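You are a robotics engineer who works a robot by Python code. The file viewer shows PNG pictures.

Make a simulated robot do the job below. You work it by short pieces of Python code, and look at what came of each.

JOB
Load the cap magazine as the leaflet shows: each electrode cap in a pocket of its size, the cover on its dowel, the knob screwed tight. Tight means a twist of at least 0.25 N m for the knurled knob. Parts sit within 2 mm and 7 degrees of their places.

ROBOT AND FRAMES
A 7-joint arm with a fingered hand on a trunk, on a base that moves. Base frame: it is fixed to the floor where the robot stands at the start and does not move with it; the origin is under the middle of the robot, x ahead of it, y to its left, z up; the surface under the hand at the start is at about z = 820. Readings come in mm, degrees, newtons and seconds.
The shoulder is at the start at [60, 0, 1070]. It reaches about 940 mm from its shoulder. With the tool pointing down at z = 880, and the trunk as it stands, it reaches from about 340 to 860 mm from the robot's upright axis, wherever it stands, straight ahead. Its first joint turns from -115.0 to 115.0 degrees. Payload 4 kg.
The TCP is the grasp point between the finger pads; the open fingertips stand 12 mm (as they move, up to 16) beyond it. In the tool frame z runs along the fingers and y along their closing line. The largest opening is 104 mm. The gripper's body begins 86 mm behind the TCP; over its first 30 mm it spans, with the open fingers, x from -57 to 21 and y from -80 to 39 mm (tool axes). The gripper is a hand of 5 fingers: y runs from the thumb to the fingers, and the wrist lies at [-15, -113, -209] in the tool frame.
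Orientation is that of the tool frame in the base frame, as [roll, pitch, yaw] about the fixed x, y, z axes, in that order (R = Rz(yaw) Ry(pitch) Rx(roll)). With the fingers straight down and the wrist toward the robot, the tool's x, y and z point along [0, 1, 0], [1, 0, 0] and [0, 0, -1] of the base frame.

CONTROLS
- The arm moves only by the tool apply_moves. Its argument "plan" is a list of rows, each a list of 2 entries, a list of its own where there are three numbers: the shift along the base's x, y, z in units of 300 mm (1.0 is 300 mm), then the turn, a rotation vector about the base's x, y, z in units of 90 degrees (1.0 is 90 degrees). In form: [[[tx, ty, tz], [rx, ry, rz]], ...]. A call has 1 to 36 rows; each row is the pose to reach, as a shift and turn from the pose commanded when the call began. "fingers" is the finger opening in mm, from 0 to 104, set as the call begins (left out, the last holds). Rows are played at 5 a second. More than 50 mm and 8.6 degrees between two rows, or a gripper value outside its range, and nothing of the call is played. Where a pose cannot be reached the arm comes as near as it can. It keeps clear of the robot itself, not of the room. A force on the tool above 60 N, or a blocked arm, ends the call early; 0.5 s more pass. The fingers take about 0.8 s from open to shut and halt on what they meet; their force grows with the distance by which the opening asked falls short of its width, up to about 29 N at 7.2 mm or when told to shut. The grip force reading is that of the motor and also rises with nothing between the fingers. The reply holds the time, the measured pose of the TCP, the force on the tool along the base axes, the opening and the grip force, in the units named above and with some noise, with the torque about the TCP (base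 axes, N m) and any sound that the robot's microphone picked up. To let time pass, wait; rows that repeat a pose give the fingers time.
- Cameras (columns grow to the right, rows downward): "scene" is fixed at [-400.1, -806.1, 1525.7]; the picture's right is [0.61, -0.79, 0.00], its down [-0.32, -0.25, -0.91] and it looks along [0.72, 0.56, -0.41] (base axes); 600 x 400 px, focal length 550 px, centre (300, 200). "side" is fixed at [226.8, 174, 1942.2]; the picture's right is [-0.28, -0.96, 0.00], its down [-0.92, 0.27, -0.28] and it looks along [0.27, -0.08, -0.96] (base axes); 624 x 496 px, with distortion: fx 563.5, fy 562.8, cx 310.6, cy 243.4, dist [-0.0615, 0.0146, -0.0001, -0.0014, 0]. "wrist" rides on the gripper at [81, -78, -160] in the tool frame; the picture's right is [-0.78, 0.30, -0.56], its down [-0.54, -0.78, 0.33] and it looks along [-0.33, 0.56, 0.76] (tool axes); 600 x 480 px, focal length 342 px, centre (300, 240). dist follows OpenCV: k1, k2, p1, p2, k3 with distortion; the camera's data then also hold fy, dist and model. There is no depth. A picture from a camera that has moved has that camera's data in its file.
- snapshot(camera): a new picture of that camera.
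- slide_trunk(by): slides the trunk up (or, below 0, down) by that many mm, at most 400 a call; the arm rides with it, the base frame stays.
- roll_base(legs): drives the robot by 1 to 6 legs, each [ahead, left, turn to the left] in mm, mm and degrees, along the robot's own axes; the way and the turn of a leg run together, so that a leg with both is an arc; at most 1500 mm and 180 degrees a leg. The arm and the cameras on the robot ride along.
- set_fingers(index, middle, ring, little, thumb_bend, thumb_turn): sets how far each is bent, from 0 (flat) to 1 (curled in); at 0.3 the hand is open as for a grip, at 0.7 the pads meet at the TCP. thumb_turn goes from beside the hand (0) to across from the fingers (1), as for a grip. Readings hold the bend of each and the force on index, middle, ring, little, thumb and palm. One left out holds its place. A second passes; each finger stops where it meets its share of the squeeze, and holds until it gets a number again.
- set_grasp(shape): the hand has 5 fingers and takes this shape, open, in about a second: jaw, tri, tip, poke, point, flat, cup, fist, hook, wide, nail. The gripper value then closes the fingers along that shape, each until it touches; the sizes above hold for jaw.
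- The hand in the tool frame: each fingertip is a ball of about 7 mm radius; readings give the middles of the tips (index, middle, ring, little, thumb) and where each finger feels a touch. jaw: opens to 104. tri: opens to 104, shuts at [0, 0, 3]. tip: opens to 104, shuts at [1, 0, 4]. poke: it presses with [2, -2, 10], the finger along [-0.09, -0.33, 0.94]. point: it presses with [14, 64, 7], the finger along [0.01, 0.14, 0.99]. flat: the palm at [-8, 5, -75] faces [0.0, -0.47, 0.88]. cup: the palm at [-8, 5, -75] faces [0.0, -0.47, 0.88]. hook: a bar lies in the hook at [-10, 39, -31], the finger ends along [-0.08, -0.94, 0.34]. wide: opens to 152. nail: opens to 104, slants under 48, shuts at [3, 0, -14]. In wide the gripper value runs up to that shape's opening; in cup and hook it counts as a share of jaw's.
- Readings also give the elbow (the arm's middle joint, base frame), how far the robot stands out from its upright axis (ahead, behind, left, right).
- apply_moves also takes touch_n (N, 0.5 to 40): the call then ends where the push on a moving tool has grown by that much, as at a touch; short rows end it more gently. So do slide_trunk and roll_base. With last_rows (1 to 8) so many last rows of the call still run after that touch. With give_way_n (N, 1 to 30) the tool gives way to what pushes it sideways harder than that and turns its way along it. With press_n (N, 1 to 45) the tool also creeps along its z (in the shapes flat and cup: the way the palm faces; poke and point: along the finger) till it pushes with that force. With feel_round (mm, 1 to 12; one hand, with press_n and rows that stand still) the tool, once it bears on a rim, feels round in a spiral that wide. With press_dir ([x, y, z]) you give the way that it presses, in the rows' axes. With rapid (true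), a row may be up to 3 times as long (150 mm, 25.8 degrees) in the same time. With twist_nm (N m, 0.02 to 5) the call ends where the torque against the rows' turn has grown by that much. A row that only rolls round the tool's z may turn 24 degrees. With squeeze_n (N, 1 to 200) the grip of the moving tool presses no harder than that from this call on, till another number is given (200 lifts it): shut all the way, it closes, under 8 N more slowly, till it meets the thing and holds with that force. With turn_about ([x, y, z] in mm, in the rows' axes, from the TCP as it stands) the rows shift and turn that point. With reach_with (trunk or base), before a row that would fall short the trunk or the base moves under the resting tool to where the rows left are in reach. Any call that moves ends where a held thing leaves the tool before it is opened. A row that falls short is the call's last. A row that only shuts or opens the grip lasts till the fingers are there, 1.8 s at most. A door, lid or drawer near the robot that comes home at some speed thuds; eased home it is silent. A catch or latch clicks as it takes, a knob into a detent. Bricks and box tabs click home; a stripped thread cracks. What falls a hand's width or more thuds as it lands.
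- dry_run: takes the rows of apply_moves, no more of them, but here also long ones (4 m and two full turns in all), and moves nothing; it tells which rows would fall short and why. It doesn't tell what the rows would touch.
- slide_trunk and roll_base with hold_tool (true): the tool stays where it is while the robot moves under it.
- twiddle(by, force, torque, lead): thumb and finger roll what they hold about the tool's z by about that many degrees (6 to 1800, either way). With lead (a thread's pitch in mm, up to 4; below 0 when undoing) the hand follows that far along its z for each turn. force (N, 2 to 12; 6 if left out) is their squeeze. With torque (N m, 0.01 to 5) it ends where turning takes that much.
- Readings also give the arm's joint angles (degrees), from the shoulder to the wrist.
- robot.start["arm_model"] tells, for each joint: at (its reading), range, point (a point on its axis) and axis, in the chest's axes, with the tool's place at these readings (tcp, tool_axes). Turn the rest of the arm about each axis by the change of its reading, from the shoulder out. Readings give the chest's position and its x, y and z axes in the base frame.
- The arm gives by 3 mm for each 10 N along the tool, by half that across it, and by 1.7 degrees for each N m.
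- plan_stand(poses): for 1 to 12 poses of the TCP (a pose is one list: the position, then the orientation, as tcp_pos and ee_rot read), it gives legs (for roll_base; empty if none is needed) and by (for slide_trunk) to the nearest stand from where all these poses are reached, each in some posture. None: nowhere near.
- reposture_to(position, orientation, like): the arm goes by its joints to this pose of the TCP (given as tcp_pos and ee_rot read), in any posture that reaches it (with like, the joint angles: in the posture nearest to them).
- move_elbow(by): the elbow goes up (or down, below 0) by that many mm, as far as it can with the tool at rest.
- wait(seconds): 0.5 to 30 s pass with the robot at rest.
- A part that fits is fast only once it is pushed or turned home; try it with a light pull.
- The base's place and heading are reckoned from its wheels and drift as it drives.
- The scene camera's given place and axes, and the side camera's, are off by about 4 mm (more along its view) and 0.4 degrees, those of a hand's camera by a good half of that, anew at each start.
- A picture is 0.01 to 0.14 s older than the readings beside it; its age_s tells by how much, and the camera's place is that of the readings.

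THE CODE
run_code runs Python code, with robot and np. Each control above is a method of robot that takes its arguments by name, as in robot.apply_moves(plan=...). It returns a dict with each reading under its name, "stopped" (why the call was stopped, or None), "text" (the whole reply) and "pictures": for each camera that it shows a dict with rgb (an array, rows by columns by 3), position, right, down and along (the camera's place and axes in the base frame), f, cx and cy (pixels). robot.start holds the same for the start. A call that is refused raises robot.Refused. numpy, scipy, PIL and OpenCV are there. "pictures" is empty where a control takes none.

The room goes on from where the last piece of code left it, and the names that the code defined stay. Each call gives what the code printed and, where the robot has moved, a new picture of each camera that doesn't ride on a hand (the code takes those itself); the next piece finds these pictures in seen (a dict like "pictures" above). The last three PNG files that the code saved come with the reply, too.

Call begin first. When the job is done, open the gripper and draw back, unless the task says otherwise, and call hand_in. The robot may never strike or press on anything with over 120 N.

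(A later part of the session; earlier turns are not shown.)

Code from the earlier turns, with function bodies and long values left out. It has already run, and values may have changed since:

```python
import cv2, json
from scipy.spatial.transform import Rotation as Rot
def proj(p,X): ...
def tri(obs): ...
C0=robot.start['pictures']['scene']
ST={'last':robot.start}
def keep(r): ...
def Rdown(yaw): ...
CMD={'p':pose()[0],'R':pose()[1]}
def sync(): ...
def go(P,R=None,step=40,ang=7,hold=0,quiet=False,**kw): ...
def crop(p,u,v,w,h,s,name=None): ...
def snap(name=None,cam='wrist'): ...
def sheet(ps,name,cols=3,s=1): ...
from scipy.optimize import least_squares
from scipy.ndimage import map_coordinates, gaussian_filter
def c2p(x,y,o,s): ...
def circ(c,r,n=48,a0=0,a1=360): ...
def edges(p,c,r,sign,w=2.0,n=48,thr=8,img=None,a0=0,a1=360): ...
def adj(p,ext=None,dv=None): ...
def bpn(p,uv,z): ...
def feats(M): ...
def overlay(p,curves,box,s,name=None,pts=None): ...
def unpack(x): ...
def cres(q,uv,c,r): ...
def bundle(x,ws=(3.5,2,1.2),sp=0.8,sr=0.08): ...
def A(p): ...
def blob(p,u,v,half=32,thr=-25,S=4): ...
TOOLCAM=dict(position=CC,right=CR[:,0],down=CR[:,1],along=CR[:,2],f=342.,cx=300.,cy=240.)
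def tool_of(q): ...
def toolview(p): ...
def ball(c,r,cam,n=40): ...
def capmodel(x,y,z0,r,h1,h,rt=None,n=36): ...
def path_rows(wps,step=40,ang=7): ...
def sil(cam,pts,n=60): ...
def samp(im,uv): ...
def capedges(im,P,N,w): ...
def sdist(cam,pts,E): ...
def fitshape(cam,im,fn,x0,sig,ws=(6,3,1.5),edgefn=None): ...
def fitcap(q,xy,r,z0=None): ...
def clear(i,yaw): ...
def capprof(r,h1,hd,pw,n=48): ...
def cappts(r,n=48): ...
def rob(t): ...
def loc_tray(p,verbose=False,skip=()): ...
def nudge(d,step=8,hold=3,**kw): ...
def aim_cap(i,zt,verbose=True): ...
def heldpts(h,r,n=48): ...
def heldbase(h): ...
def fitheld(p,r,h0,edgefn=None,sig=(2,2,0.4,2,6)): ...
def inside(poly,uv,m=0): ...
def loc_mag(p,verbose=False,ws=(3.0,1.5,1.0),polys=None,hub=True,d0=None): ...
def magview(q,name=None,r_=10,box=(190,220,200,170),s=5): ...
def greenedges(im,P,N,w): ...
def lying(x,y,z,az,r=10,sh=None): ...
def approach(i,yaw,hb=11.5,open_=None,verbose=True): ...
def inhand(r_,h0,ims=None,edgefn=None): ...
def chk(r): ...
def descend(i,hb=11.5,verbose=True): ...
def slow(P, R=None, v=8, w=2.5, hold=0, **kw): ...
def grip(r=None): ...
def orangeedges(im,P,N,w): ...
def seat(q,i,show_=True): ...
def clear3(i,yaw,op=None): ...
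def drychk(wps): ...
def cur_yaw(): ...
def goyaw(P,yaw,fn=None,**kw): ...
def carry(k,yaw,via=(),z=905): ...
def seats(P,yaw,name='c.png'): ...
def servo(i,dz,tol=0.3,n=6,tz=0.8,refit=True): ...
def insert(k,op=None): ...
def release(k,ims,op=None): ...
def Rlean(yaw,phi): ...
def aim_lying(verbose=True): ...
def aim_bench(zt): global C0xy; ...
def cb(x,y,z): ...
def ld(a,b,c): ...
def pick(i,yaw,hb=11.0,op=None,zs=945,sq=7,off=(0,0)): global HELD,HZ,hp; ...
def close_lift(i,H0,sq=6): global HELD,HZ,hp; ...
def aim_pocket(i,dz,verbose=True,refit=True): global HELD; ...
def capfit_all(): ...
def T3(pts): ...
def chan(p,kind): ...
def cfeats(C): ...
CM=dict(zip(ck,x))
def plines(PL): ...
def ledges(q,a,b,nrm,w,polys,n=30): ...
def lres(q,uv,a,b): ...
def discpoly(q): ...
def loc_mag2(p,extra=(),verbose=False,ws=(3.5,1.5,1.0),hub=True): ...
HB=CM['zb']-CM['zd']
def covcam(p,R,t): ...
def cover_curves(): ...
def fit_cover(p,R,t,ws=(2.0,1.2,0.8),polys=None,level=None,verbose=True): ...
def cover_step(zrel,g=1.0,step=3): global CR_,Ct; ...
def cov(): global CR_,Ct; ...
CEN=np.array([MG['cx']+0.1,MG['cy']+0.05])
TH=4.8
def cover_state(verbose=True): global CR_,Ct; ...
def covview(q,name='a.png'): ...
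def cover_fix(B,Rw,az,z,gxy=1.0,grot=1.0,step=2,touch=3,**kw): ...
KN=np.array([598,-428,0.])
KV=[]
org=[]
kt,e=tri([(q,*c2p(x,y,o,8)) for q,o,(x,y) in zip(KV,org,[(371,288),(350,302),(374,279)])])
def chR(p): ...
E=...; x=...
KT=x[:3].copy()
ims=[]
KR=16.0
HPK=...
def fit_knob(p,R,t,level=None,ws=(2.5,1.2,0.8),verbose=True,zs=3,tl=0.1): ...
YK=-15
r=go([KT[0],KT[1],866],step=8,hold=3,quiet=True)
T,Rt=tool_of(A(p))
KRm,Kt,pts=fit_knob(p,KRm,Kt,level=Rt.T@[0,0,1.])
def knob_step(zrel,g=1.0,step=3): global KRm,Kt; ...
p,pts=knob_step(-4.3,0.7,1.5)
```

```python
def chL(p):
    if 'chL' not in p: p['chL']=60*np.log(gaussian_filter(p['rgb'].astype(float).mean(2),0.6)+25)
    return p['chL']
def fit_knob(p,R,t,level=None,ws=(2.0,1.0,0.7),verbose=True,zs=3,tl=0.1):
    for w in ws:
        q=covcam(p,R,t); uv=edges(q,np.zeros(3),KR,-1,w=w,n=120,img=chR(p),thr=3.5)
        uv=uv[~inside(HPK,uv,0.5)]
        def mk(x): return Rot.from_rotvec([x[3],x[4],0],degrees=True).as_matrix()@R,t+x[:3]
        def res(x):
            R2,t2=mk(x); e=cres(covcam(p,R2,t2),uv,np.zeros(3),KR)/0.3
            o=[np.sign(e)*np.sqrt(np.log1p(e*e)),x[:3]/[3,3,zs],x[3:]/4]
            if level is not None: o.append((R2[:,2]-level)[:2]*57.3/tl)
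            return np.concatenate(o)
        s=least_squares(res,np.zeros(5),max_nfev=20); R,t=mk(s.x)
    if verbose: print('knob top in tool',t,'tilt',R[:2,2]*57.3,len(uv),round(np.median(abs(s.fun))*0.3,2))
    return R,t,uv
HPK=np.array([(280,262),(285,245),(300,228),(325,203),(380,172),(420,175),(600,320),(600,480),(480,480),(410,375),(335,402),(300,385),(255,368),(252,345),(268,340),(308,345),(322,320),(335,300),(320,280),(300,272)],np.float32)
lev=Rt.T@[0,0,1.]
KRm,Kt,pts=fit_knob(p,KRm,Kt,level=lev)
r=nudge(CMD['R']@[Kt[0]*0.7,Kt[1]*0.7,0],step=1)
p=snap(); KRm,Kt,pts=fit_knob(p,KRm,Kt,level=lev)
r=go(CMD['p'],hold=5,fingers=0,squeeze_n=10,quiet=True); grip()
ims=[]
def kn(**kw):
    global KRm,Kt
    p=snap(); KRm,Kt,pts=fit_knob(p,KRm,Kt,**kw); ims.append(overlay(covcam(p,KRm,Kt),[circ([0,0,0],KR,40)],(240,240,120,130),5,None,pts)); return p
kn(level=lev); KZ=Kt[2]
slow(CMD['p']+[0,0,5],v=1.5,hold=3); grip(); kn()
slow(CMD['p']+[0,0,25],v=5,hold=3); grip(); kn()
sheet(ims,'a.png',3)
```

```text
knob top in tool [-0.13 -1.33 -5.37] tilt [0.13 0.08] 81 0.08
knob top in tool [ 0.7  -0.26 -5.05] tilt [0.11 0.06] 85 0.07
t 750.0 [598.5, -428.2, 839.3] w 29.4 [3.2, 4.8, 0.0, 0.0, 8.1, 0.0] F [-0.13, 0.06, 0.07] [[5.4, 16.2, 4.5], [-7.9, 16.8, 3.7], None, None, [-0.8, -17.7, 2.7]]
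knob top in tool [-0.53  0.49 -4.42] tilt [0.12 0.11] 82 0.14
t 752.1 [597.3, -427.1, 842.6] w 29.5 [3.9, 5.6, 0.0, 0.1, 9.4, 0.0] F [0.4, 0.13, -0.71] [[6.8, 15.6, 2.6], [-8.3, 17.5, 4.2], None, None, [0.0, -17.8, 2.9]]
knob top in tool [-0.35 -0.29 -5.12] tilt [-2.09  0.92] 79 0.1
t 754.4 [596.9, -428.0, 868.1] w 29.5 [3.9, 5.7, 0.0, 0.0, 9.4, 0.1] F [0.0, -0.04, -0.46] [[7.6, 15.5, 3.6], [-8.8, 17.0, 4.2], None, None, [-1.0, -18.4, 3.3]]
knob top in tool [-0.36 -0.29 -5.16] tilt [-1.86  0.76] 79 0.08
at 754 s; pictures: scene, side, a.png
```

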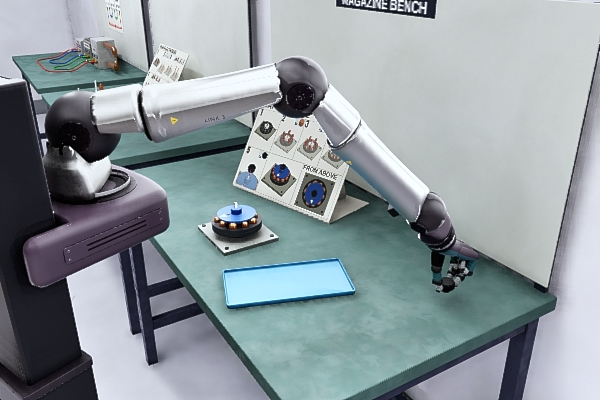

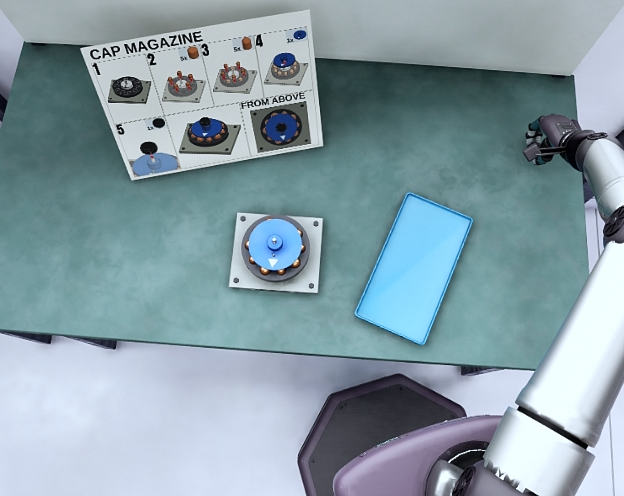

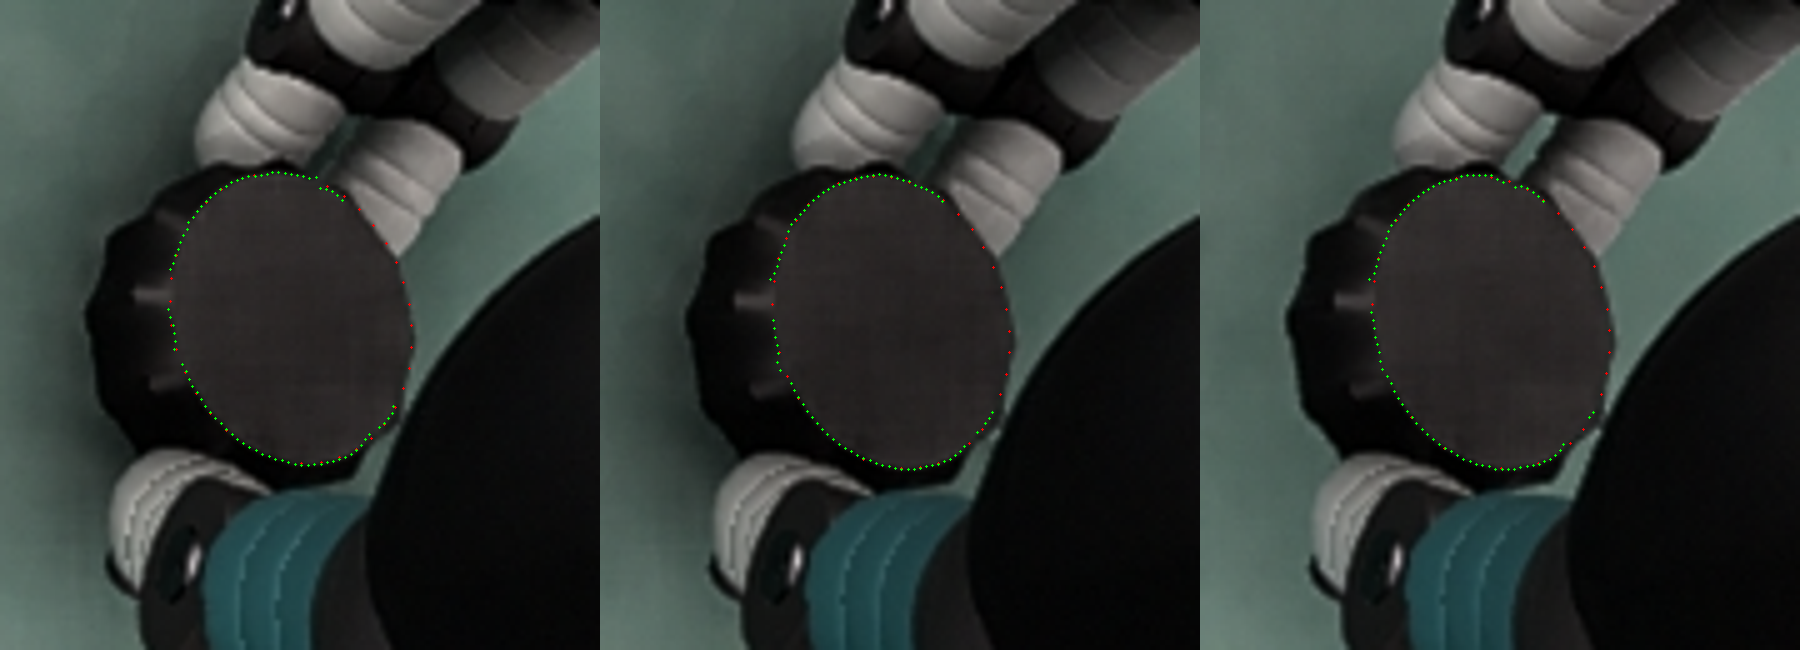

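```python
drychk([(np.array([610,-200,875]),Rdown(10)),(np.array([620,30,945]),Rdown(60)),(np.array([*CEN,945]),Rdown(70)),(np.array([*CEN,925]),Rdown(70)),(np.array([*CEN,925]),Rdown(-30)),(np.array([*CEN,920]),Rdown(-90))])
ims=[]
slow([610,-200,875],Rdown(10),v=8,w=2); grip(); kn()
slow([620,20,945],Rdown(60),v=8,w=2); grip(); kn()
slow([*CEN,945],Rdown(70),v=6,w=2,hold=3); grip(); print(ST['last']['joint angles'])
KH=23.0; COVZ=882.25+TH
def coverpoly(q): return cv2.convexHull(proj(q,np.vstack([circ([*CEN,COVZ],53.5),circ([*CEN,COVZ-5],53.5)])).astype(np.float32))[:,0]
def knob_state(verbose=True,**kw):
    p=kn(verbose=verbose,**kw)
    kp=cv2.convexHull(proj(TOOLCAM,np.vstack([circ([0,0,0],20),circ([0,0,-17],20)])@KRm.T+Kt).astype(np.float32))[:,0]
    q=loc_mag2(p,[kp,coverpoly(A(p))],verbose,hub=False); T,Rt=tool_of(q)
    Rw=Rt@KRm; Tp=T+Rt@Kt; B=Tp+Rw@[0,0,-KH]
    print('  knob top dxy',Tp[:2]-CEN,'z',round(Tp[2],2),'| bottom dxy',B[:2]-CEN,'z',round(B[2],2),'tilt',Rw[:2,2]*57.3,'| tool',T-[*CEN,0])
    return B,Rw,q
def knobview(q,name='a.png'):
    T,Rt=tool_of(q)
    overlay(q,[circ([0,0,0],KR)@(Rt@KRm).T+T+Rt@Kt,circ([*CEN,COVZ],CM['R'],90),circ([*CEN,COVZ+HB],14,40)],(60,160,340,320),3,name,q['pts'])
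B,Rw,q=knob_state(); knobview(q)
sc=snap(cam='scene'); crop(sc,237,200,70,70,10,'b.png');
```

```text
t 761.3 [608.9, -202.4, 874.6] w 28.6 [4.0, 5.6, 0.1, 0.0, 9.6, 0.1] F [1.2, 0.7, 0.0] [[7.4, 16.6, 3.4], [-8.0, 16.7, 4.0], None, None, [-0.4, -18.4, 3.1]]
knob top in tool [-0.3  -0.3  -4.97] tilt [-0.33  1.39] 72 0.08
t 768.4 [617.9, 18.7, 944.6] w 29.0 [4.4, 5.5, 0.0, 0.0, 9.8, 0.1] F [0.7, 0.6, -1.7] [[7.2, 16.4, 4.4], [-7.9, 17.1, 3.4], None, None, [-0.7, -18.2, 3.2]]
knob top in tool [-0.4   0.11 -4.81] tilt [-1.25  2.3 ] 77 0.09
t 775.0 [546.4, 153.4, 944.0] w 29.5 [4.4, 5.5, 0.1, 0.0, 9.5, 0.0] F [-0.16, -0.28, -0.19] [[7.0, 16.1, 4.0], [-7.8, 17.5, 4.1], None, None, [-0.7, -18.9, 2.8]]
[18.6, 62.6, 31.9, 94.7, 26.7, 17.7, -100.0]
knob top in tool [-0.25 -0.53 -5.1 ] tilt [-1.23  1.42] 77 0.07
locmag2 69 95 [-1.35 -0.23 -1.05  0.01  0.04  0.07] 0.061
  knob top dxy [-1.47 -1.32] z 948.81 | bottom dxy [-2.06 -1.59] z 925.82 tilt [1.47 0.67] | tool [ -1.5   -0.71 943.71]
crop origin 202 165 scale 10
at 775 s; pictures: scene, side, a.png, b.png
```

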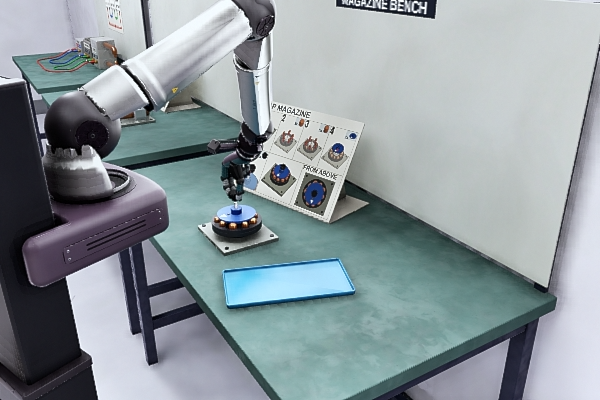

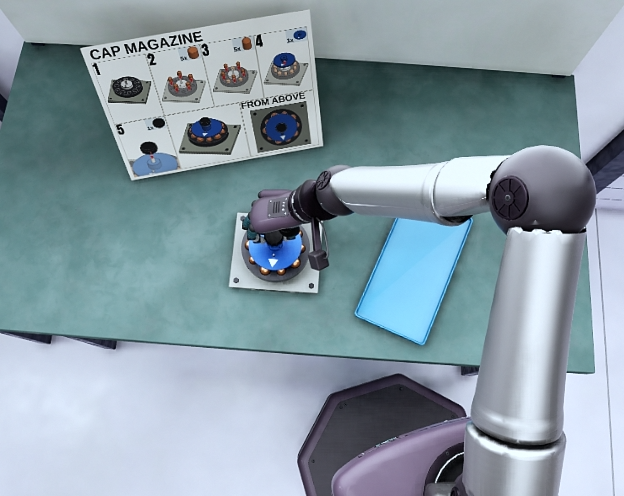

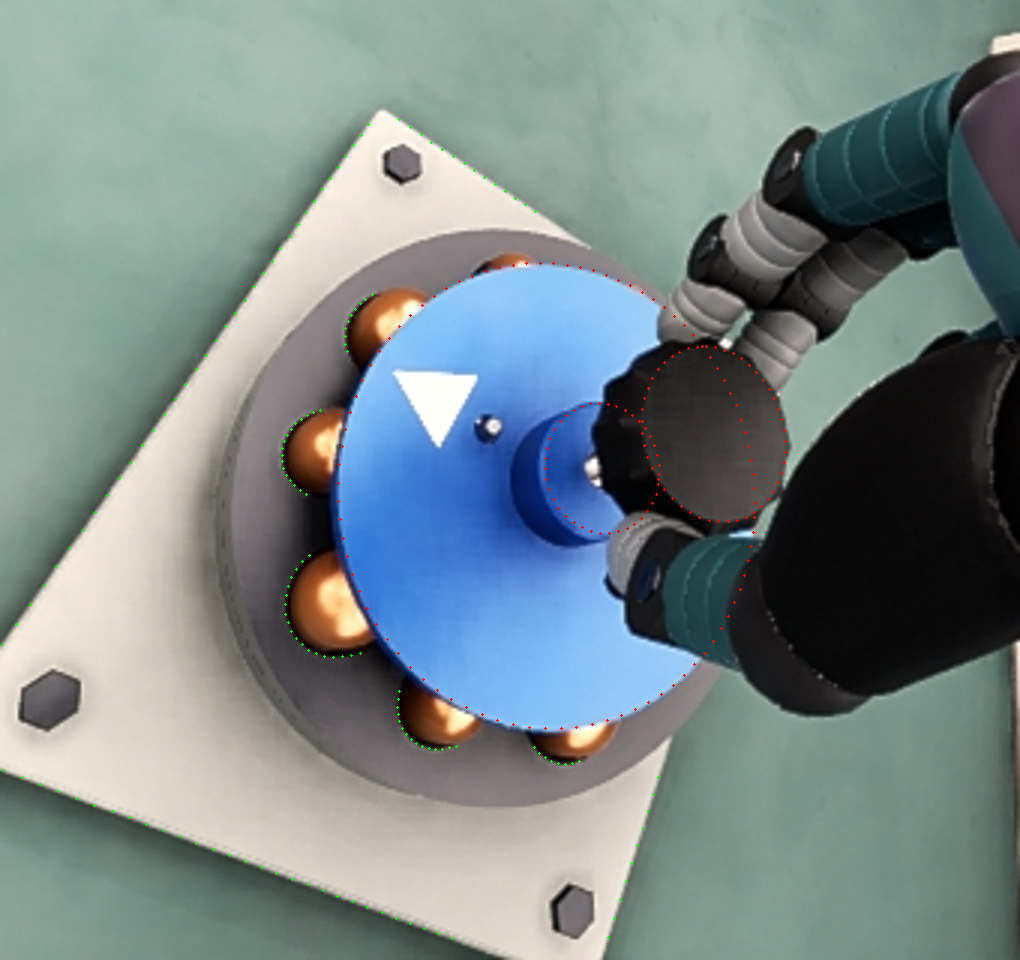

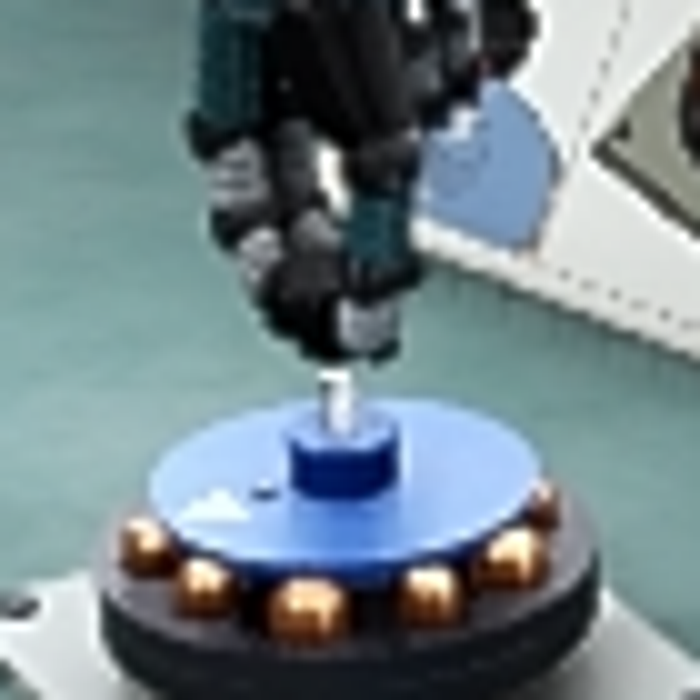

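```python
def knob_fix(B,Rw,z,gxy=1.0,grot=0.0,touch=2.5):
    ax=np.cross(Rw[:,2],[0,0,1.])*grot; Dm=Rot.from_rotvec(ax).as_matrix()
    off=CMD['R']@(Kt+KRm@[0,0,-KH])
    d=np.r_[(CEN-0.15-B[:2])*gxy,z-B[2]]
    return go(CMD['p']+d+off-Dm@off,Dm@CMD['R'],step=2,ang=0.8,hold=3,quiet=True,touch_n=touch)
knob_fix(B,Rw,921,1.0,0.8); B,Rw,q=knob_state(False)
for k in range(6):
    knob_fix(B,Rw,919,0.7); B,Rw,q=knob_state(False)
    if np.linalg.norm(B[:2]-CEN+0.15)<0.3 and abs(B[2]-919)<1: break
grip()
r=nudge([0,0,-14],step=0.6,touch_n=3,hold=0); grip(); B,Rw,q=knob_state(False); print([l for l in r['text'].split('\n') if 'sound' in l.lower()])
```

```text
knob top dxy [ 0.32 -0.69] z 943.92 | bottom dxy [ 0.12 -0.8 ] z 920.92 tilt [0.49 0.28] | tool [  0.35  -0.06 938.83]
  knob top dxy [ 0.63 -0.74] z 942.01 | bottom dxy [ 0.59 -0.84] z 919.01 tilt [0.11 0.24] | tool [  0.53  -0.14 937.03]
  knob top dxy [ 0.11 -0.14] z 942.17 | bottom dxy [-0.17 -0.2 ] z 919.17 tilt [0.71 0.16] | tool [  0.09   0.5  937.14]
t 778.4 [547.7, 154.6, 937.8] w 29.5 [4.3, 5.3, 0.0, 0.0, 9.5, 0.0] F [-0.32, 0.44, 0.01] [[7.1, 15.9, 2.8], [-8.0, 16.9, 4.2], None, None, [-0.8, -19.9, 2.2]]
time_s:783.0 | stopped:stopped in row 21: the force on the tool changed by as much as was asked; the commanded pose now lies on the row's line, as far along as the tool got | tcp_pos:[547.0, 155.6, 926.2] | ee_rot:[179.1, 0.9, 159.8] | contact_force:[1.6, -2.0, 0.0] | torque:[-0.01, -0.03, 0.0] | grip_width:29.3 | gripper_force:9.6 | finger forces:[3.4, 4.8, 0.0, 0.1, 9.5, 0.0]
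t 783.0 [547.0, 155.6, 926.2] w 29.3 [3.4, 4.8, 0.0, 0.1, 9.5, 0.0] F [1.6, -2.0, 0.0] [[6.5, 15.9, 3.5], [-7.8, 17.1, 4.1], None, None, [-1.4, -18.6, 3.2]]
  knob top dxy [-0.03 -0.01] z 930.86 | bottom dxy [-0.65 -0.44] z 907.87 tilt [1.56 1.05] | tool [ -0.38   0.59 926.09]
[]
at 783 s; pictures: scene, side
```

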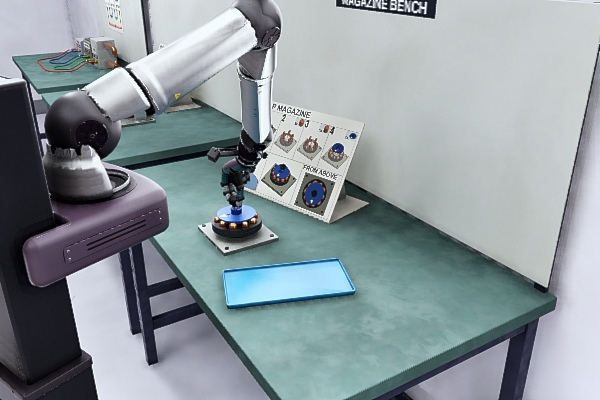

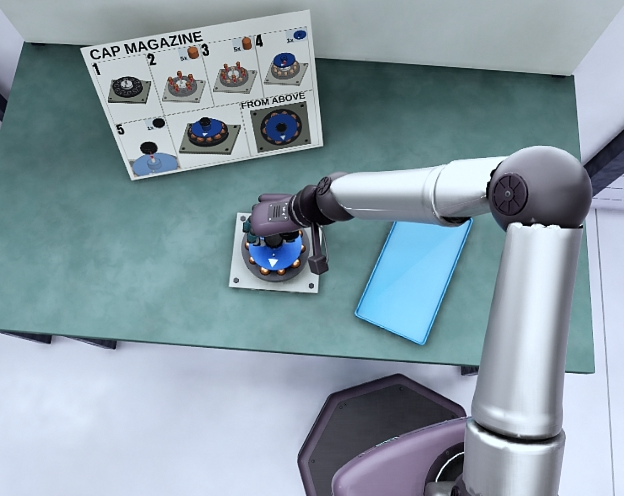

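```python
r=nudge([0.4,-0.6,0],step=0.5); grip()
r=nudge([0,0,-4],step=0.4,touch_n=4,hold=2); grip(); B,Rw,q=knob_state(False); print(r['text'])
knobview(q)
```

```text
t 784.1 [547.3, 155.3, 926.2] w 30.5 [3.7, 5.8, 0.1, 0.0, 9.6, 0.0] F [0.96, -1.21, -1.18] [[7.1, 15.9, 2.7], [-8.2, 16.3, 3.7], None, None, [-0.2, -17.4, 3.2]]
time_s:786.3 | stopped:stopped in row 8: the force on the tool changed by as much as was asked; the commanded pose now lies on the row's line, as far along as the tool got | tcp_pos:[548.5, 155.8, 925.7] | ee_rot:[179.1, 0.8, 159.9] | contact_force:[-0.4, -0.4, 0.0] | torque:[-0.02, 0.0, 0.07] | grip_width:30.7 | gripper_force:10.1 | finger forces:[4.1, 5.9, 0.0, 0.0, 9.6, 0.1]
t 786.3 [548.5, 155.8, 925.7] w 30.7 [4.1, 5.9, 0.0, 0.0, 9.6, 0.1] F [-0.4, -0.4, 0.0] [[7.1, 16.3, 3.1], [-6.6, 17.5, 4.3], None, None, [-0.4, -17.9, 3.4]]
  knob top dxy [0.11 0.07] z 930.61 | bottom dxy [-0.61 -0.31] z 907.62 tilt [1.8  0.93] | tool [  0.23   0.2  925.6 ]
time_s: 786.3
tcp_pos: [548.5, 155.8, 925.7]
ee_rot: [179.1, 0.8, 159.9]
contact_force: [-0.4, -0.4, 0.0]
torque: [-0.02, 0.0, 0.07]
grip_width: 30.7
gripper_force: 10.1
shape: tri
bend: [0.6, 0.59, 1.0, 1.0, 0.58, 1.0]
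finger forces: [4.1, 5.9, 0.0, 0.0, 9.6, 0.1]
fingertips: [[8.5, 21.4, 2.9], [-9.1, 21.8, 3.8], [-25.3, -4.8, -65.7], [-37.2, -5.8, -70.0], [1.2, -23.8, 2.1]]
touch: [[7.1, 16.3, 3.1], [-6.6, 17.5, 4.3], -, -, [-0.4, -17.9, 3.4]]
joint angles: [19.6, 66.0, 33.3, 93.9, 25.8, 15.4, -102.0]
elbow: [361.9, -107.9, 1412.8]
joints allow a turn about the tool's z of: [360.0, -150.0]
trunk travel left (down, up): [-849.0, 141.0]
robot x, y, heading: [-0.1, 0.5, -0.1]
stands out: [613.0, 276.0, 276.0, 276.0]
chest position: [2.9, 0.7, 1268.8]
chest axes: [[1.0, 0.0001, -0.0019], [-0.0001, 1.0, -0.0004], [0.0019, 0.0004, 1.0]]
stopped in row 8: the force on the tool changed by as much as was asked; the commanded pose now lies on the row's line, as far along as the tool got
at 786 s; pictures: scene, side, a.png
```

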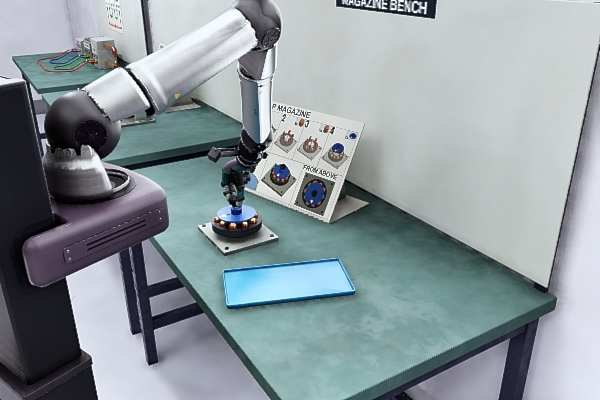

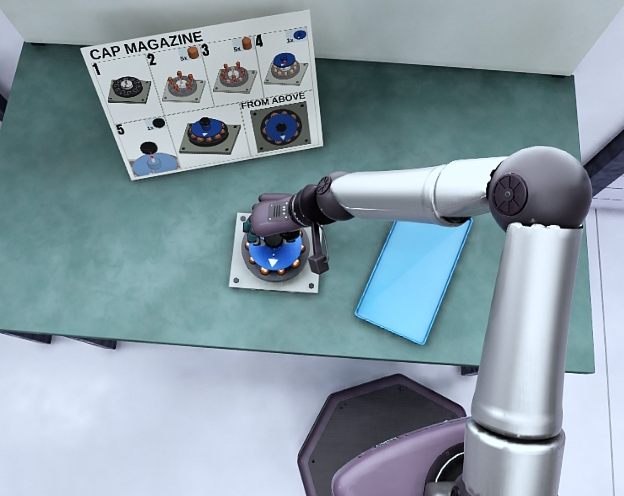

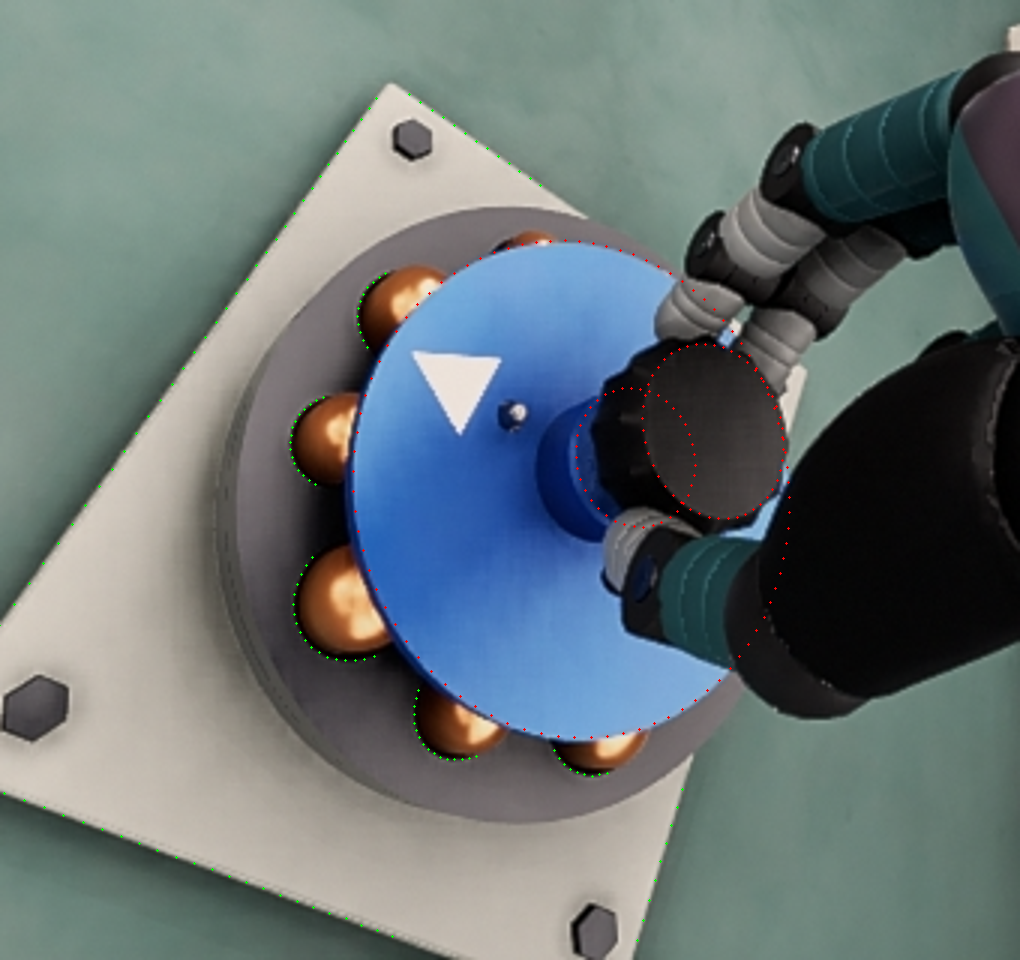

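```python
def turn(deg,w=4,d=(0,0,0),hold=2,**kw):
    n=int(np.ceil(abs(deg)/w)); rows=[[(np.array(d,float)*i/n/300).tolist(),[0,0,deg*i/n/90]] for i in range(1,n+1)]; rows+=[rows[-1]]*hold
    r=keep(robot.apply_moves(plan=rows,**kw)); sync()
    print('t',r['time_s'],r['tcp_pos'],r['ee_rot'],'F',r.get('mean force',r['contact_force']),'Tq',r['torque'],r['finger forces'],r['stopped'],[l for l in r['text'].split('\n') if 'sound' in l.lower() or 'heard' in l.lower()])
    return r
for k in range(4):
    F=np.array(ST['last'].get('mean force',[0,0,0.])); d=np.r_[np.clip(F[:2]*0.2,-1,1),0]
    r=turn(-40,d=d,press_n=3,twist_nm=0.2)
    if r['stopped']: break
B,Rw,q=knob_state(False); knobview(q); print(r['joint angles'])
```

```text
t 788.9 [548.4, 155.7, 925.4] [178.9, 0.8, 120.2] F [-0.49, 0.31, 2.55] Tq [-0.04, 0.01, 0.02] [4.3, 6.2, 0.0, 0.0, 9.6, 0.0] None []
t 791.5 [548.3, 155.7, 925.2] [179.2, 1.0, 80.3] F [0.2, -0.93, 1.94] Tq [-0.01, 0.02, 0.06] [4.3, 6.7, 0.0, 0.0, 9.6, 0.1] None []
t 794.1 [548.6, 155.4, 925.3] [179.2, 1.1, 40.1] F [0.09, -1.03, 3.13] Tq [0.01, -0.03, 0.05] [4.2, 6.0, 0.0, 0.0, 9.0, 0.1] None []
t 796.9 [548.4, 155.2, 925.1] [178.8, 1.1, 0.2] F [0.91, -0.65, 2.34] Tq [0.0, 0.0, 0.01] [4.7, 5.4, 0.1, 0.0, 9.1, 0.0] None []
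  knob top dxy [-0.54 -2.14] z 926.5 | bottom dxy [ 0.23 -3.65] z 903.56 tilt [-1.92  3.77] | tool [ -0.36   0.14 924.75]
[-0.3, 82.1, 53.5, 73.0, 96.2, -93.9, -22.1]
at 797 s; pictures: scene, side, a.png
```

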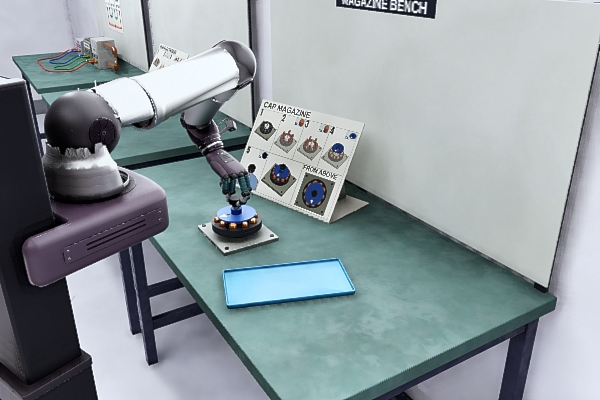

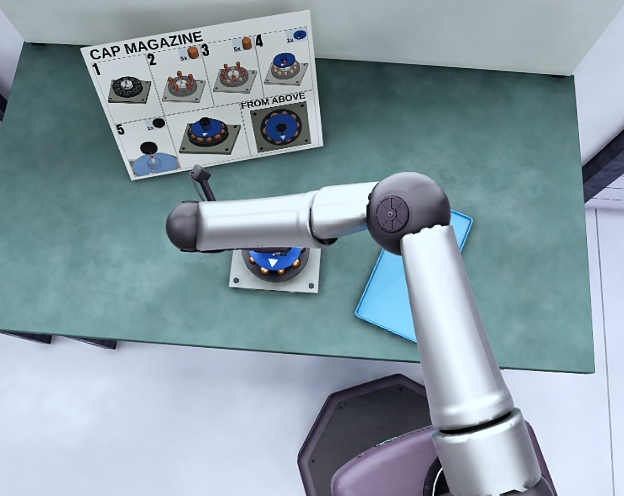

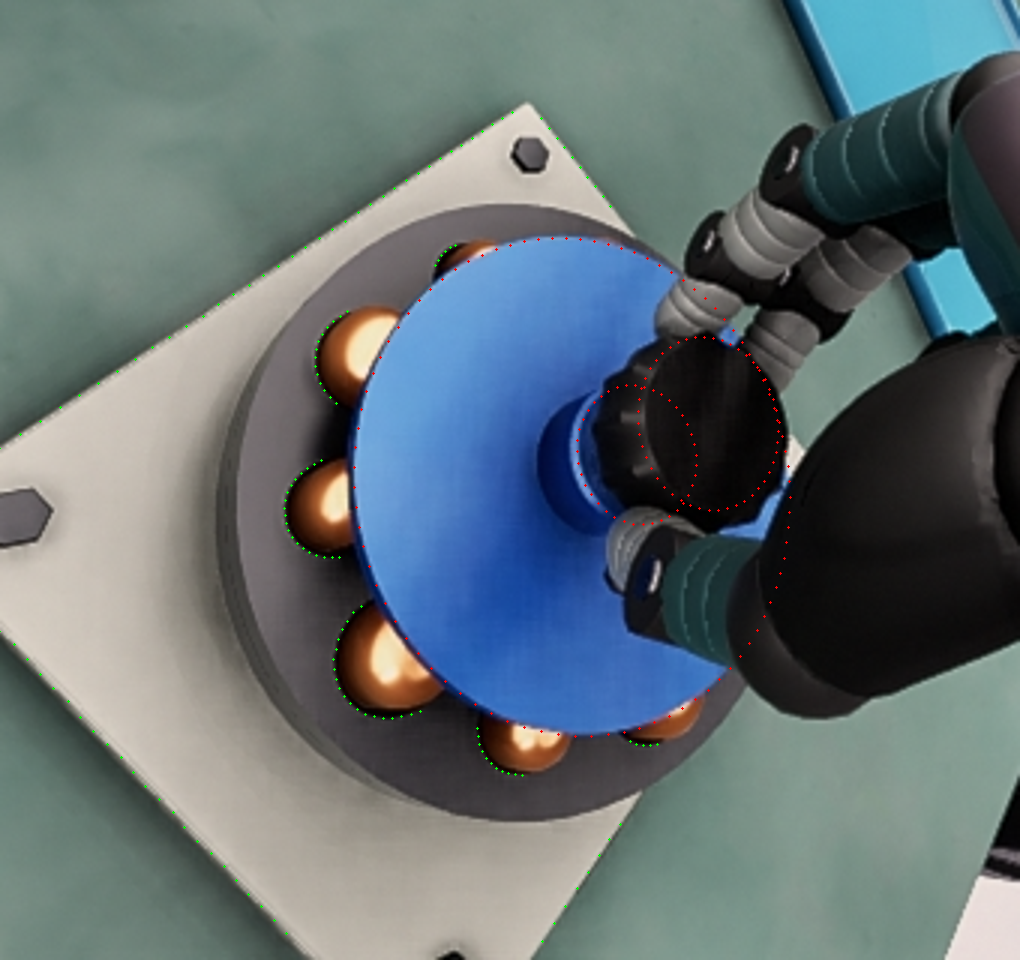

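```python
def knob_z(q,z0):
    z=z0
    for w in (1.5,0.8):
        uv=edges(q,[*CEN,z],KR,-1,w=w,n=120,img=chR(q),thr=3.5); uv=uv[~inside(HPK,uv,0.5)]
        s=least_squares(lambda x:np.r_[rob(cres(q,uv,np.array([CEN[0]+x[1],CEN[1]+x[2],x[0]]),KR)/0.3),x[1:]/0.02],[z,0,0]); z=s.x[0]
    return z,len(uv)
KZW=930.2
def look():
    global KZW
    p=snap(); qa=A(p)
    kp=cv2.convexHull(proj(qa,np.vstack([circ([*CEN,KZW],21),circ([*CEN,KZW-17],21)])).astype(np.float32))[:,0]
    q=loc_mag2(p,[kp,coverpoly(qa)],False,hub=False); z,n=knob_z(q,KZW); T,Rt=tool_of(q)
    print('  knob top z',round(z,2),n,'tool',T-[*CEN,0]); 
    if n>30: KZW=z
    return T,q
def regrip(yaw=70,sq=12):
    r=go(CMD['p'],hold=3,fingers=50,quiet=True)
    r=goyaw([*CEN,KZW-4],yaw,quiet=True,ang=7,hold=2)
    for k in range(3):
        T,q=look(); d=np.array([*CEN,KZW-4.8])-T
        if np.abs(d).max()<0.7: break
        nudge(d*0.8,step=1.5)
    r=go(CMD['p'],hold=4,fingers=0,squeeze_n=sq,quiet=True); grip(); print(r['joint angles'])
    return q
def stroke(total=160,part=40,tw=0.2):
    for k in range(int(total/part)):
        F=np.array(ST['last'].get('mean force',[0,0,0.])); d=np.r_[np.clip(F[:2]*0.2,-1,1),0]
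        r=turn(-part,d=d,press_n=3,twist_nm=tw)
        if r['stopped']: return r
    return r
q=regrip(); overlay(q,[circ([*CEN,KZW],KR)],(220,230,150,150),5,'a.png')
r=stroke(120)
```

```text
knob top z 930.57 74 tool [ -0.89  -1.34 925.13]
  knob top z 930.56 76 tool [ -0.45  -0.05 924.87]
  knob top z 930.61 72 tool [  0.53   0.46 925.21]
t 808.4 [548.2, 154.7, 926.4] w 28.7 [5.5, 5.6, 0.0, 0.0, 10.9, 0.0] F [0.28, -0.06, 0.02] [[7.6, 15.6, 3.8], [-7.5, 16.3, 4.0], None, None, [1.1, -19.0, 3.2]]
[17.7, 65.3, 31.6, 92.9, 24.4, 16.8, -98.4]
t 811.0 [549.2, 154.6, 925.6] [-179.7, -0.1, 119.7] F [0.46, -1.71, 2.9] Tq [0.01, -0.02, 0.06] [6.0, 5.9, 0.1, 0.0, 12.5, 0.0] None []
t 813.6 [548.9, 154.2, 925.4] [-179.7, -0.3, 79.6] F [1.05, -2.11, 3.47] Tq [-0.01, 0.0, 0.03] [6.0, 6.9, 0.0, 0.1, 11.7, 0.0] None []
t 816.2 [548.7, 154.1, 925.3] [-179.8, 0.0, 39.9] F [-0.7, -1.42, 2.94] Tq [-0.02, 0.04, 0.02] [6.1, 6.6, 0.0, 0.0, 11.8, 0.0] None []
at 816 s; pictures: scene, side, a.png
```

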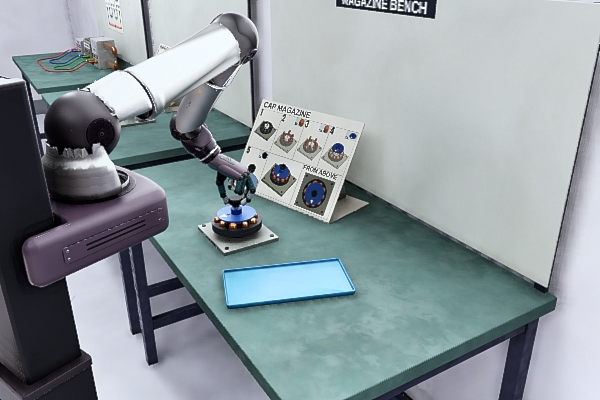

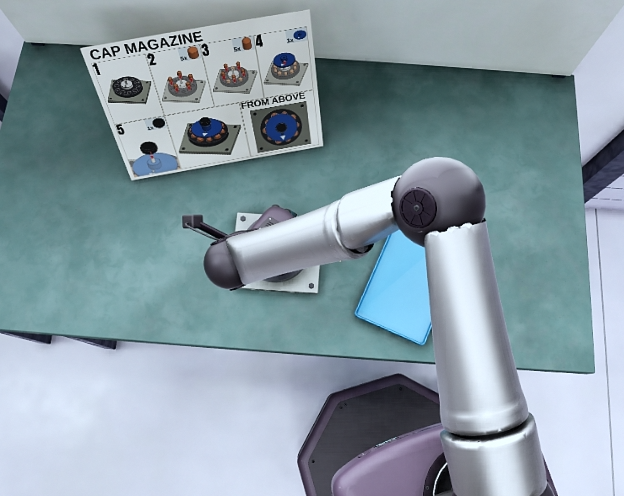

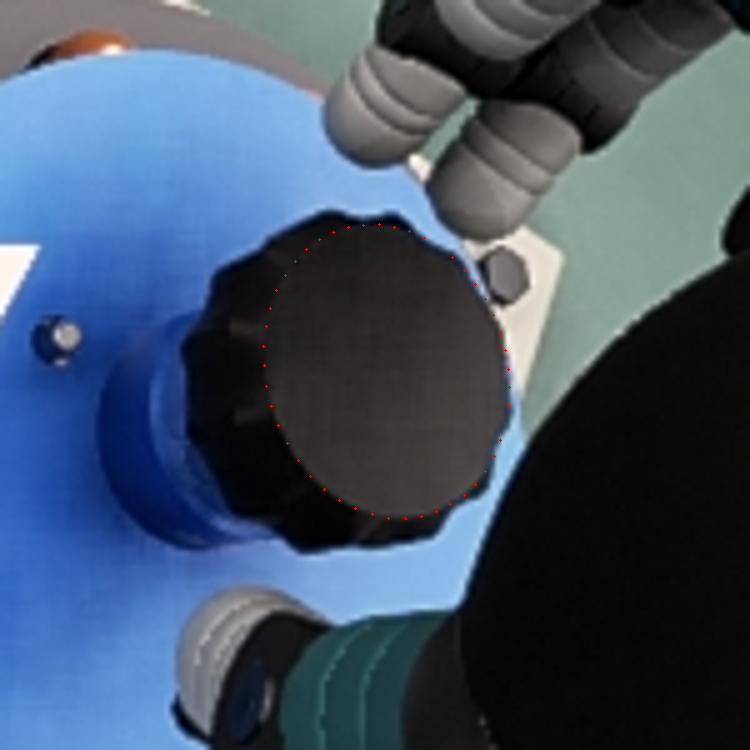

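```python
for s_ in range(3):
    q=regrip(); r=stroke(120)
    if r['stopped']: break
```

```text
knob top z 930.17 73 tool [  0.37  -0.16 924.12]
  knob top z 930.11 76 tool [  0.58  -0.33 924.48]
  knob top z 930.11 76 tool [ -0.6   -0.31 925.8 ]
t 826.6 [547.5, 155.1, 927.0] w 28.2 [6.8, 6.5, 0.0, 0.0, 10.4, 0.0] F [0.37, 1.3, 0.02] [[8.0, 16.0, 4.4], [-7.7, 16.3, 4.6], None, None, [0.3, -18.4, 3.1]]
[19.7, 66.2, 34.1, 93.2, 18.2, 16.3, -93.8]
t 829.2 [548.9, 155.2, 925.0] [180.0, -0.3, 119.9] F [1.35, 1.44, 2.34] Tq [0.02, -0.05, 0.05] [6.4, 7.1, 0.0, 0.0, 10.0, 0.0] None []
t 831.8 [548.2, 154.9, 926.1] [179.9, -0.3, 80.0] F [1.39, -0.65, 3.67] Tq [0.02, 0.0, 0.02] [6.1, 7.0, 0.1, 0.0, 10.7, 0.1] None []
t 834.4 [548.1, 154.4, 925.9] [179.8, -0.1, 39.9] F [2.05, -1.41, 4.22] Tq [0.03, -0.02, 0.02] [6.8, 6.9, 0.1, 0.0, 10.3, 0.0] None []
  knob top z 929.75 76 tool [ -0.33  -0.16 924.12]
  knob top z 929.84 74 tool [  0.3    0.67 924.3 ]
  knob top z 929.79 79 tool [ -0.35  -0.19 925.75]
t 846.8 [547.5, 155.3, 925.4] w 31.0 [3.7, 4.3, 0.1, 0.0, 7.4, 0.1] F [-0.05, 0.37, 0.06] [[8.5, 16.9, 3.7], [-7.1, 16.8, 4.3], None, None, [0.0, -18.9, 3.2]]
[20.2, 66.5, 34.9, 93.1, 14.0, 16.1, -90.4]
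t 849.5 [547.8, 155.7, 924.9] [-179.7, -0.2, 119.9] F [-1.32, 0.12, 2.83] Tq [-0.02, 0.0, 0.04] [4.7, 6.0, 0.0, 0.0, 11.3, 0.0] None []
t 852.3 [547.7, 156.1, 924.6] [-179.8, -0.1, 79.9] F [0.88, 0.63, 2.96] Tq [0.01, -0.01, 0.02] [5.3, 5.8, 0.0, 0.1, 10.6, 0.1] None []
t 854.9 [547.2, 155.0, 924.6] [179.9, 0.0, 40.0] F [1.7, 1.42, 3.81] Tq [0.01, -0.02, -0.02] [5.7, 6.1, 0.0, 0.0, 11.0, 0.0] None []
  knob top z 929.37 65 tool [  1.37  -1.29 924.32]
  knob top z 929.36 74 tool [ -0.2    0.74 924.68]
  knob top z 929.31 73 tool [  0.03   0.41 923.94]
t 866.6 [549.1, 155.1, 924.9] w 29.8 [3.4, 4.8, 0.0, 0.0, 7.9, 0.0] F [0.13, 0.51, 0.23] [[7.5, 15.7, 3.5], [-7.7, 16.1, 4.0], None, None, [0.0, -19.0, 3.2]]
[21.7, 67.7, 37.1, 92.9, 7.0, 15.9, -85.0]
t 869.1 [547.3, 155.3, 924.3] [-179.6, -0.1, 120.0] F [-1.5, 0.15, 2.89] Tq [0.02, -0.01, 0.02] [4.8, 6.1, 0.1, 0.0, 11.6, 0.0] None []
t 871.7 [547.3, 154.9, 924.2] [-179.7, 0.0, 80.1] F [1.23, -1.56, 2.5] Tq [-0.02, 0.0, 0.03] [5.9, 7.1, 0.0, 0.1, 11.1, 0.0] None []
t 874.3 [547.3, 154.9, 924.2] [-179.7, 0.2, 40.2] F [1.6, -0.9, 2.71] Tq [-0.05, -0.02, 0.07] [6.4, 7.0, 0.0, 0.1, 11.2, 0.1] None []
at 874 s; pictures: scene, side
```

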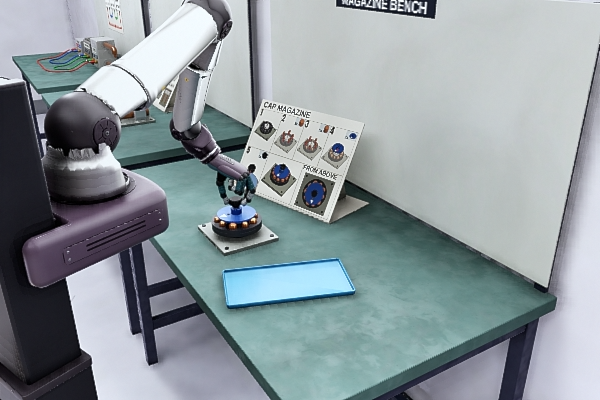

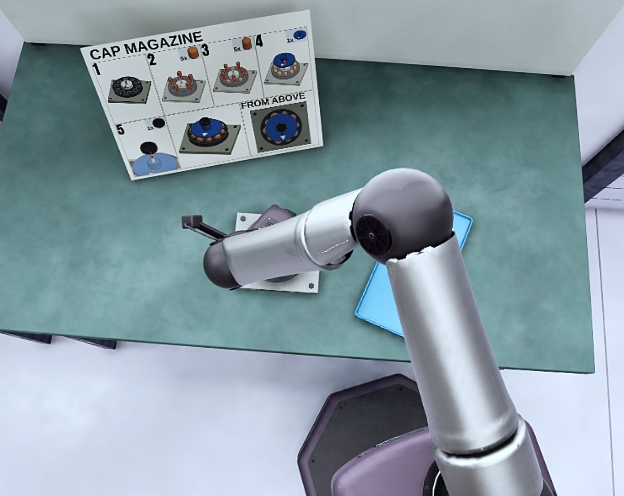

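```python
import io,contextlib
for s_ in range(9):
    buf=io.StringIO()
    with contextlib.redirect_stdout(buf):
        q=regrip(); r=stroke(120)
    L=buf.getvalue().strip().split('\n')
    print(s_,'knob z',round(KZW,2),'| last:',L[-1][:230])
    if r['stopped'] or abs(r['torque'][2])>0.14: print('\n'.join(L)); break
```

```text
0 knob z 928.88 | last: t 893.6 [549.0, 154.5, 922.4] [179.7, 0.0, 39.6] F [2.55, -0.76, 2.48] Tq [-0.02, 0.0, 0.08] [6.7, 7.2, 0.0, 0.1, 10.6, 0.1] None []
1 knob z 928.4 | last: t 913.4 [548.2, 155.5, 922.6] [-179.5, -0.2, 40.3] F [-1.19, -0.95, 2.77] Tq [0.0, -0.03, 0.02] [5.9, 5.5, 0.0, 0.1, 10.7, 0.0] None []
2 knob z 928.09 | last: t 932.5 [547.1, 154.6, 922.4] [179.6, 0.1, 40.0] F [-0.17, -1.19, 3.53] Tq [-0.01, -0.03, 0.06] [6.5, 7.2, 0.0, 0.1, 11.7, 0.1] None []
3 knob z 927.63 | last: t 951.8 [548.6, 154.6, 921.1] [179.8, 0.0, 40.1] F [1.38, -1.74, 2.97] Tq [-0.04, -0.02, 0.03] [8.3, 6.7, 0.0, 0.0, 11.8, 0.1] None []
4 knob z 927.33 | last: t 969.1 [547.7, 154.4, 920.8] [-179.7, 0.3, 39.8] F [1.46, -0.03, 2.9] Tq [0.0, 0.03, 0.03] [7.6, 6.7, 0.0, 0.0, 11.0, 0.0] None []
5 knob z 926.72 | last: t 988.6 [548.7, 155.8, 921.4] [-179.9, -0.6, 40.2] F [0.88, -1.3, 2.97] Tq [-0.01, 0.0, 0.04] [7.0, 7.4, 0.0, 0.1, 10.4, 0.0] None []
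6 knob z 926.35 | last: t 1008.1 [549.8, 155.2, 921.3] [179.8, -0.2, 40.1] F [0.3, -0.74, 3.3] Tq [0.0, 0.0, 0.06] [7.9, 6.2, 0.1, 0.0, 11.8, 0.0] None []
7 knob z 926.16 | last: t 1023.8 [548.1, 155.5, 920.4] [-179.8, 0.4, 120.6] F [-0.3, 0.4, 1.0] Tq [0.03, 0.01, 0.18] [7.2, 4.0, 0.0, 0.0, 11.6, 0.0] stopped in row 11: the torque grew by the amount asked; the commanded pose is now the measured one []
knob top z 926.11 74 tool [ -1.13  -1.14 920.25]
  knob top z 926.16 76 tool [ -0.45  -0.23 920.92]
t 1019.2 [546.6, 154.4, 921.7] w 30.8 [4.7, 3.4, 0.0, 0.0, 6.6, 0.0] F [0.27, 1.16, 0.14] [[7.3, 17.2, 3.3], [-7.1, 17.5, 3.4], None, None, [1.2, -18.2, 1.8]]
[30.4, 76.0, 50.8, 93.4, -42.2, 18.3, -45.3]
t 1023.8 [548.1, 155.5, 920.4] [-179.8, 0.4, 120.6] F [-0.3, 0.4, 1.0] Tq [0.03, 0.01, 0.18] [7.2, 4.0, 0.0, 0.0, 11.6, 0.0] stopped in row 11: the torque grew by the amount asked; the commanded pose is now the measured one []
at 1024 s; pictures: scene, side
```

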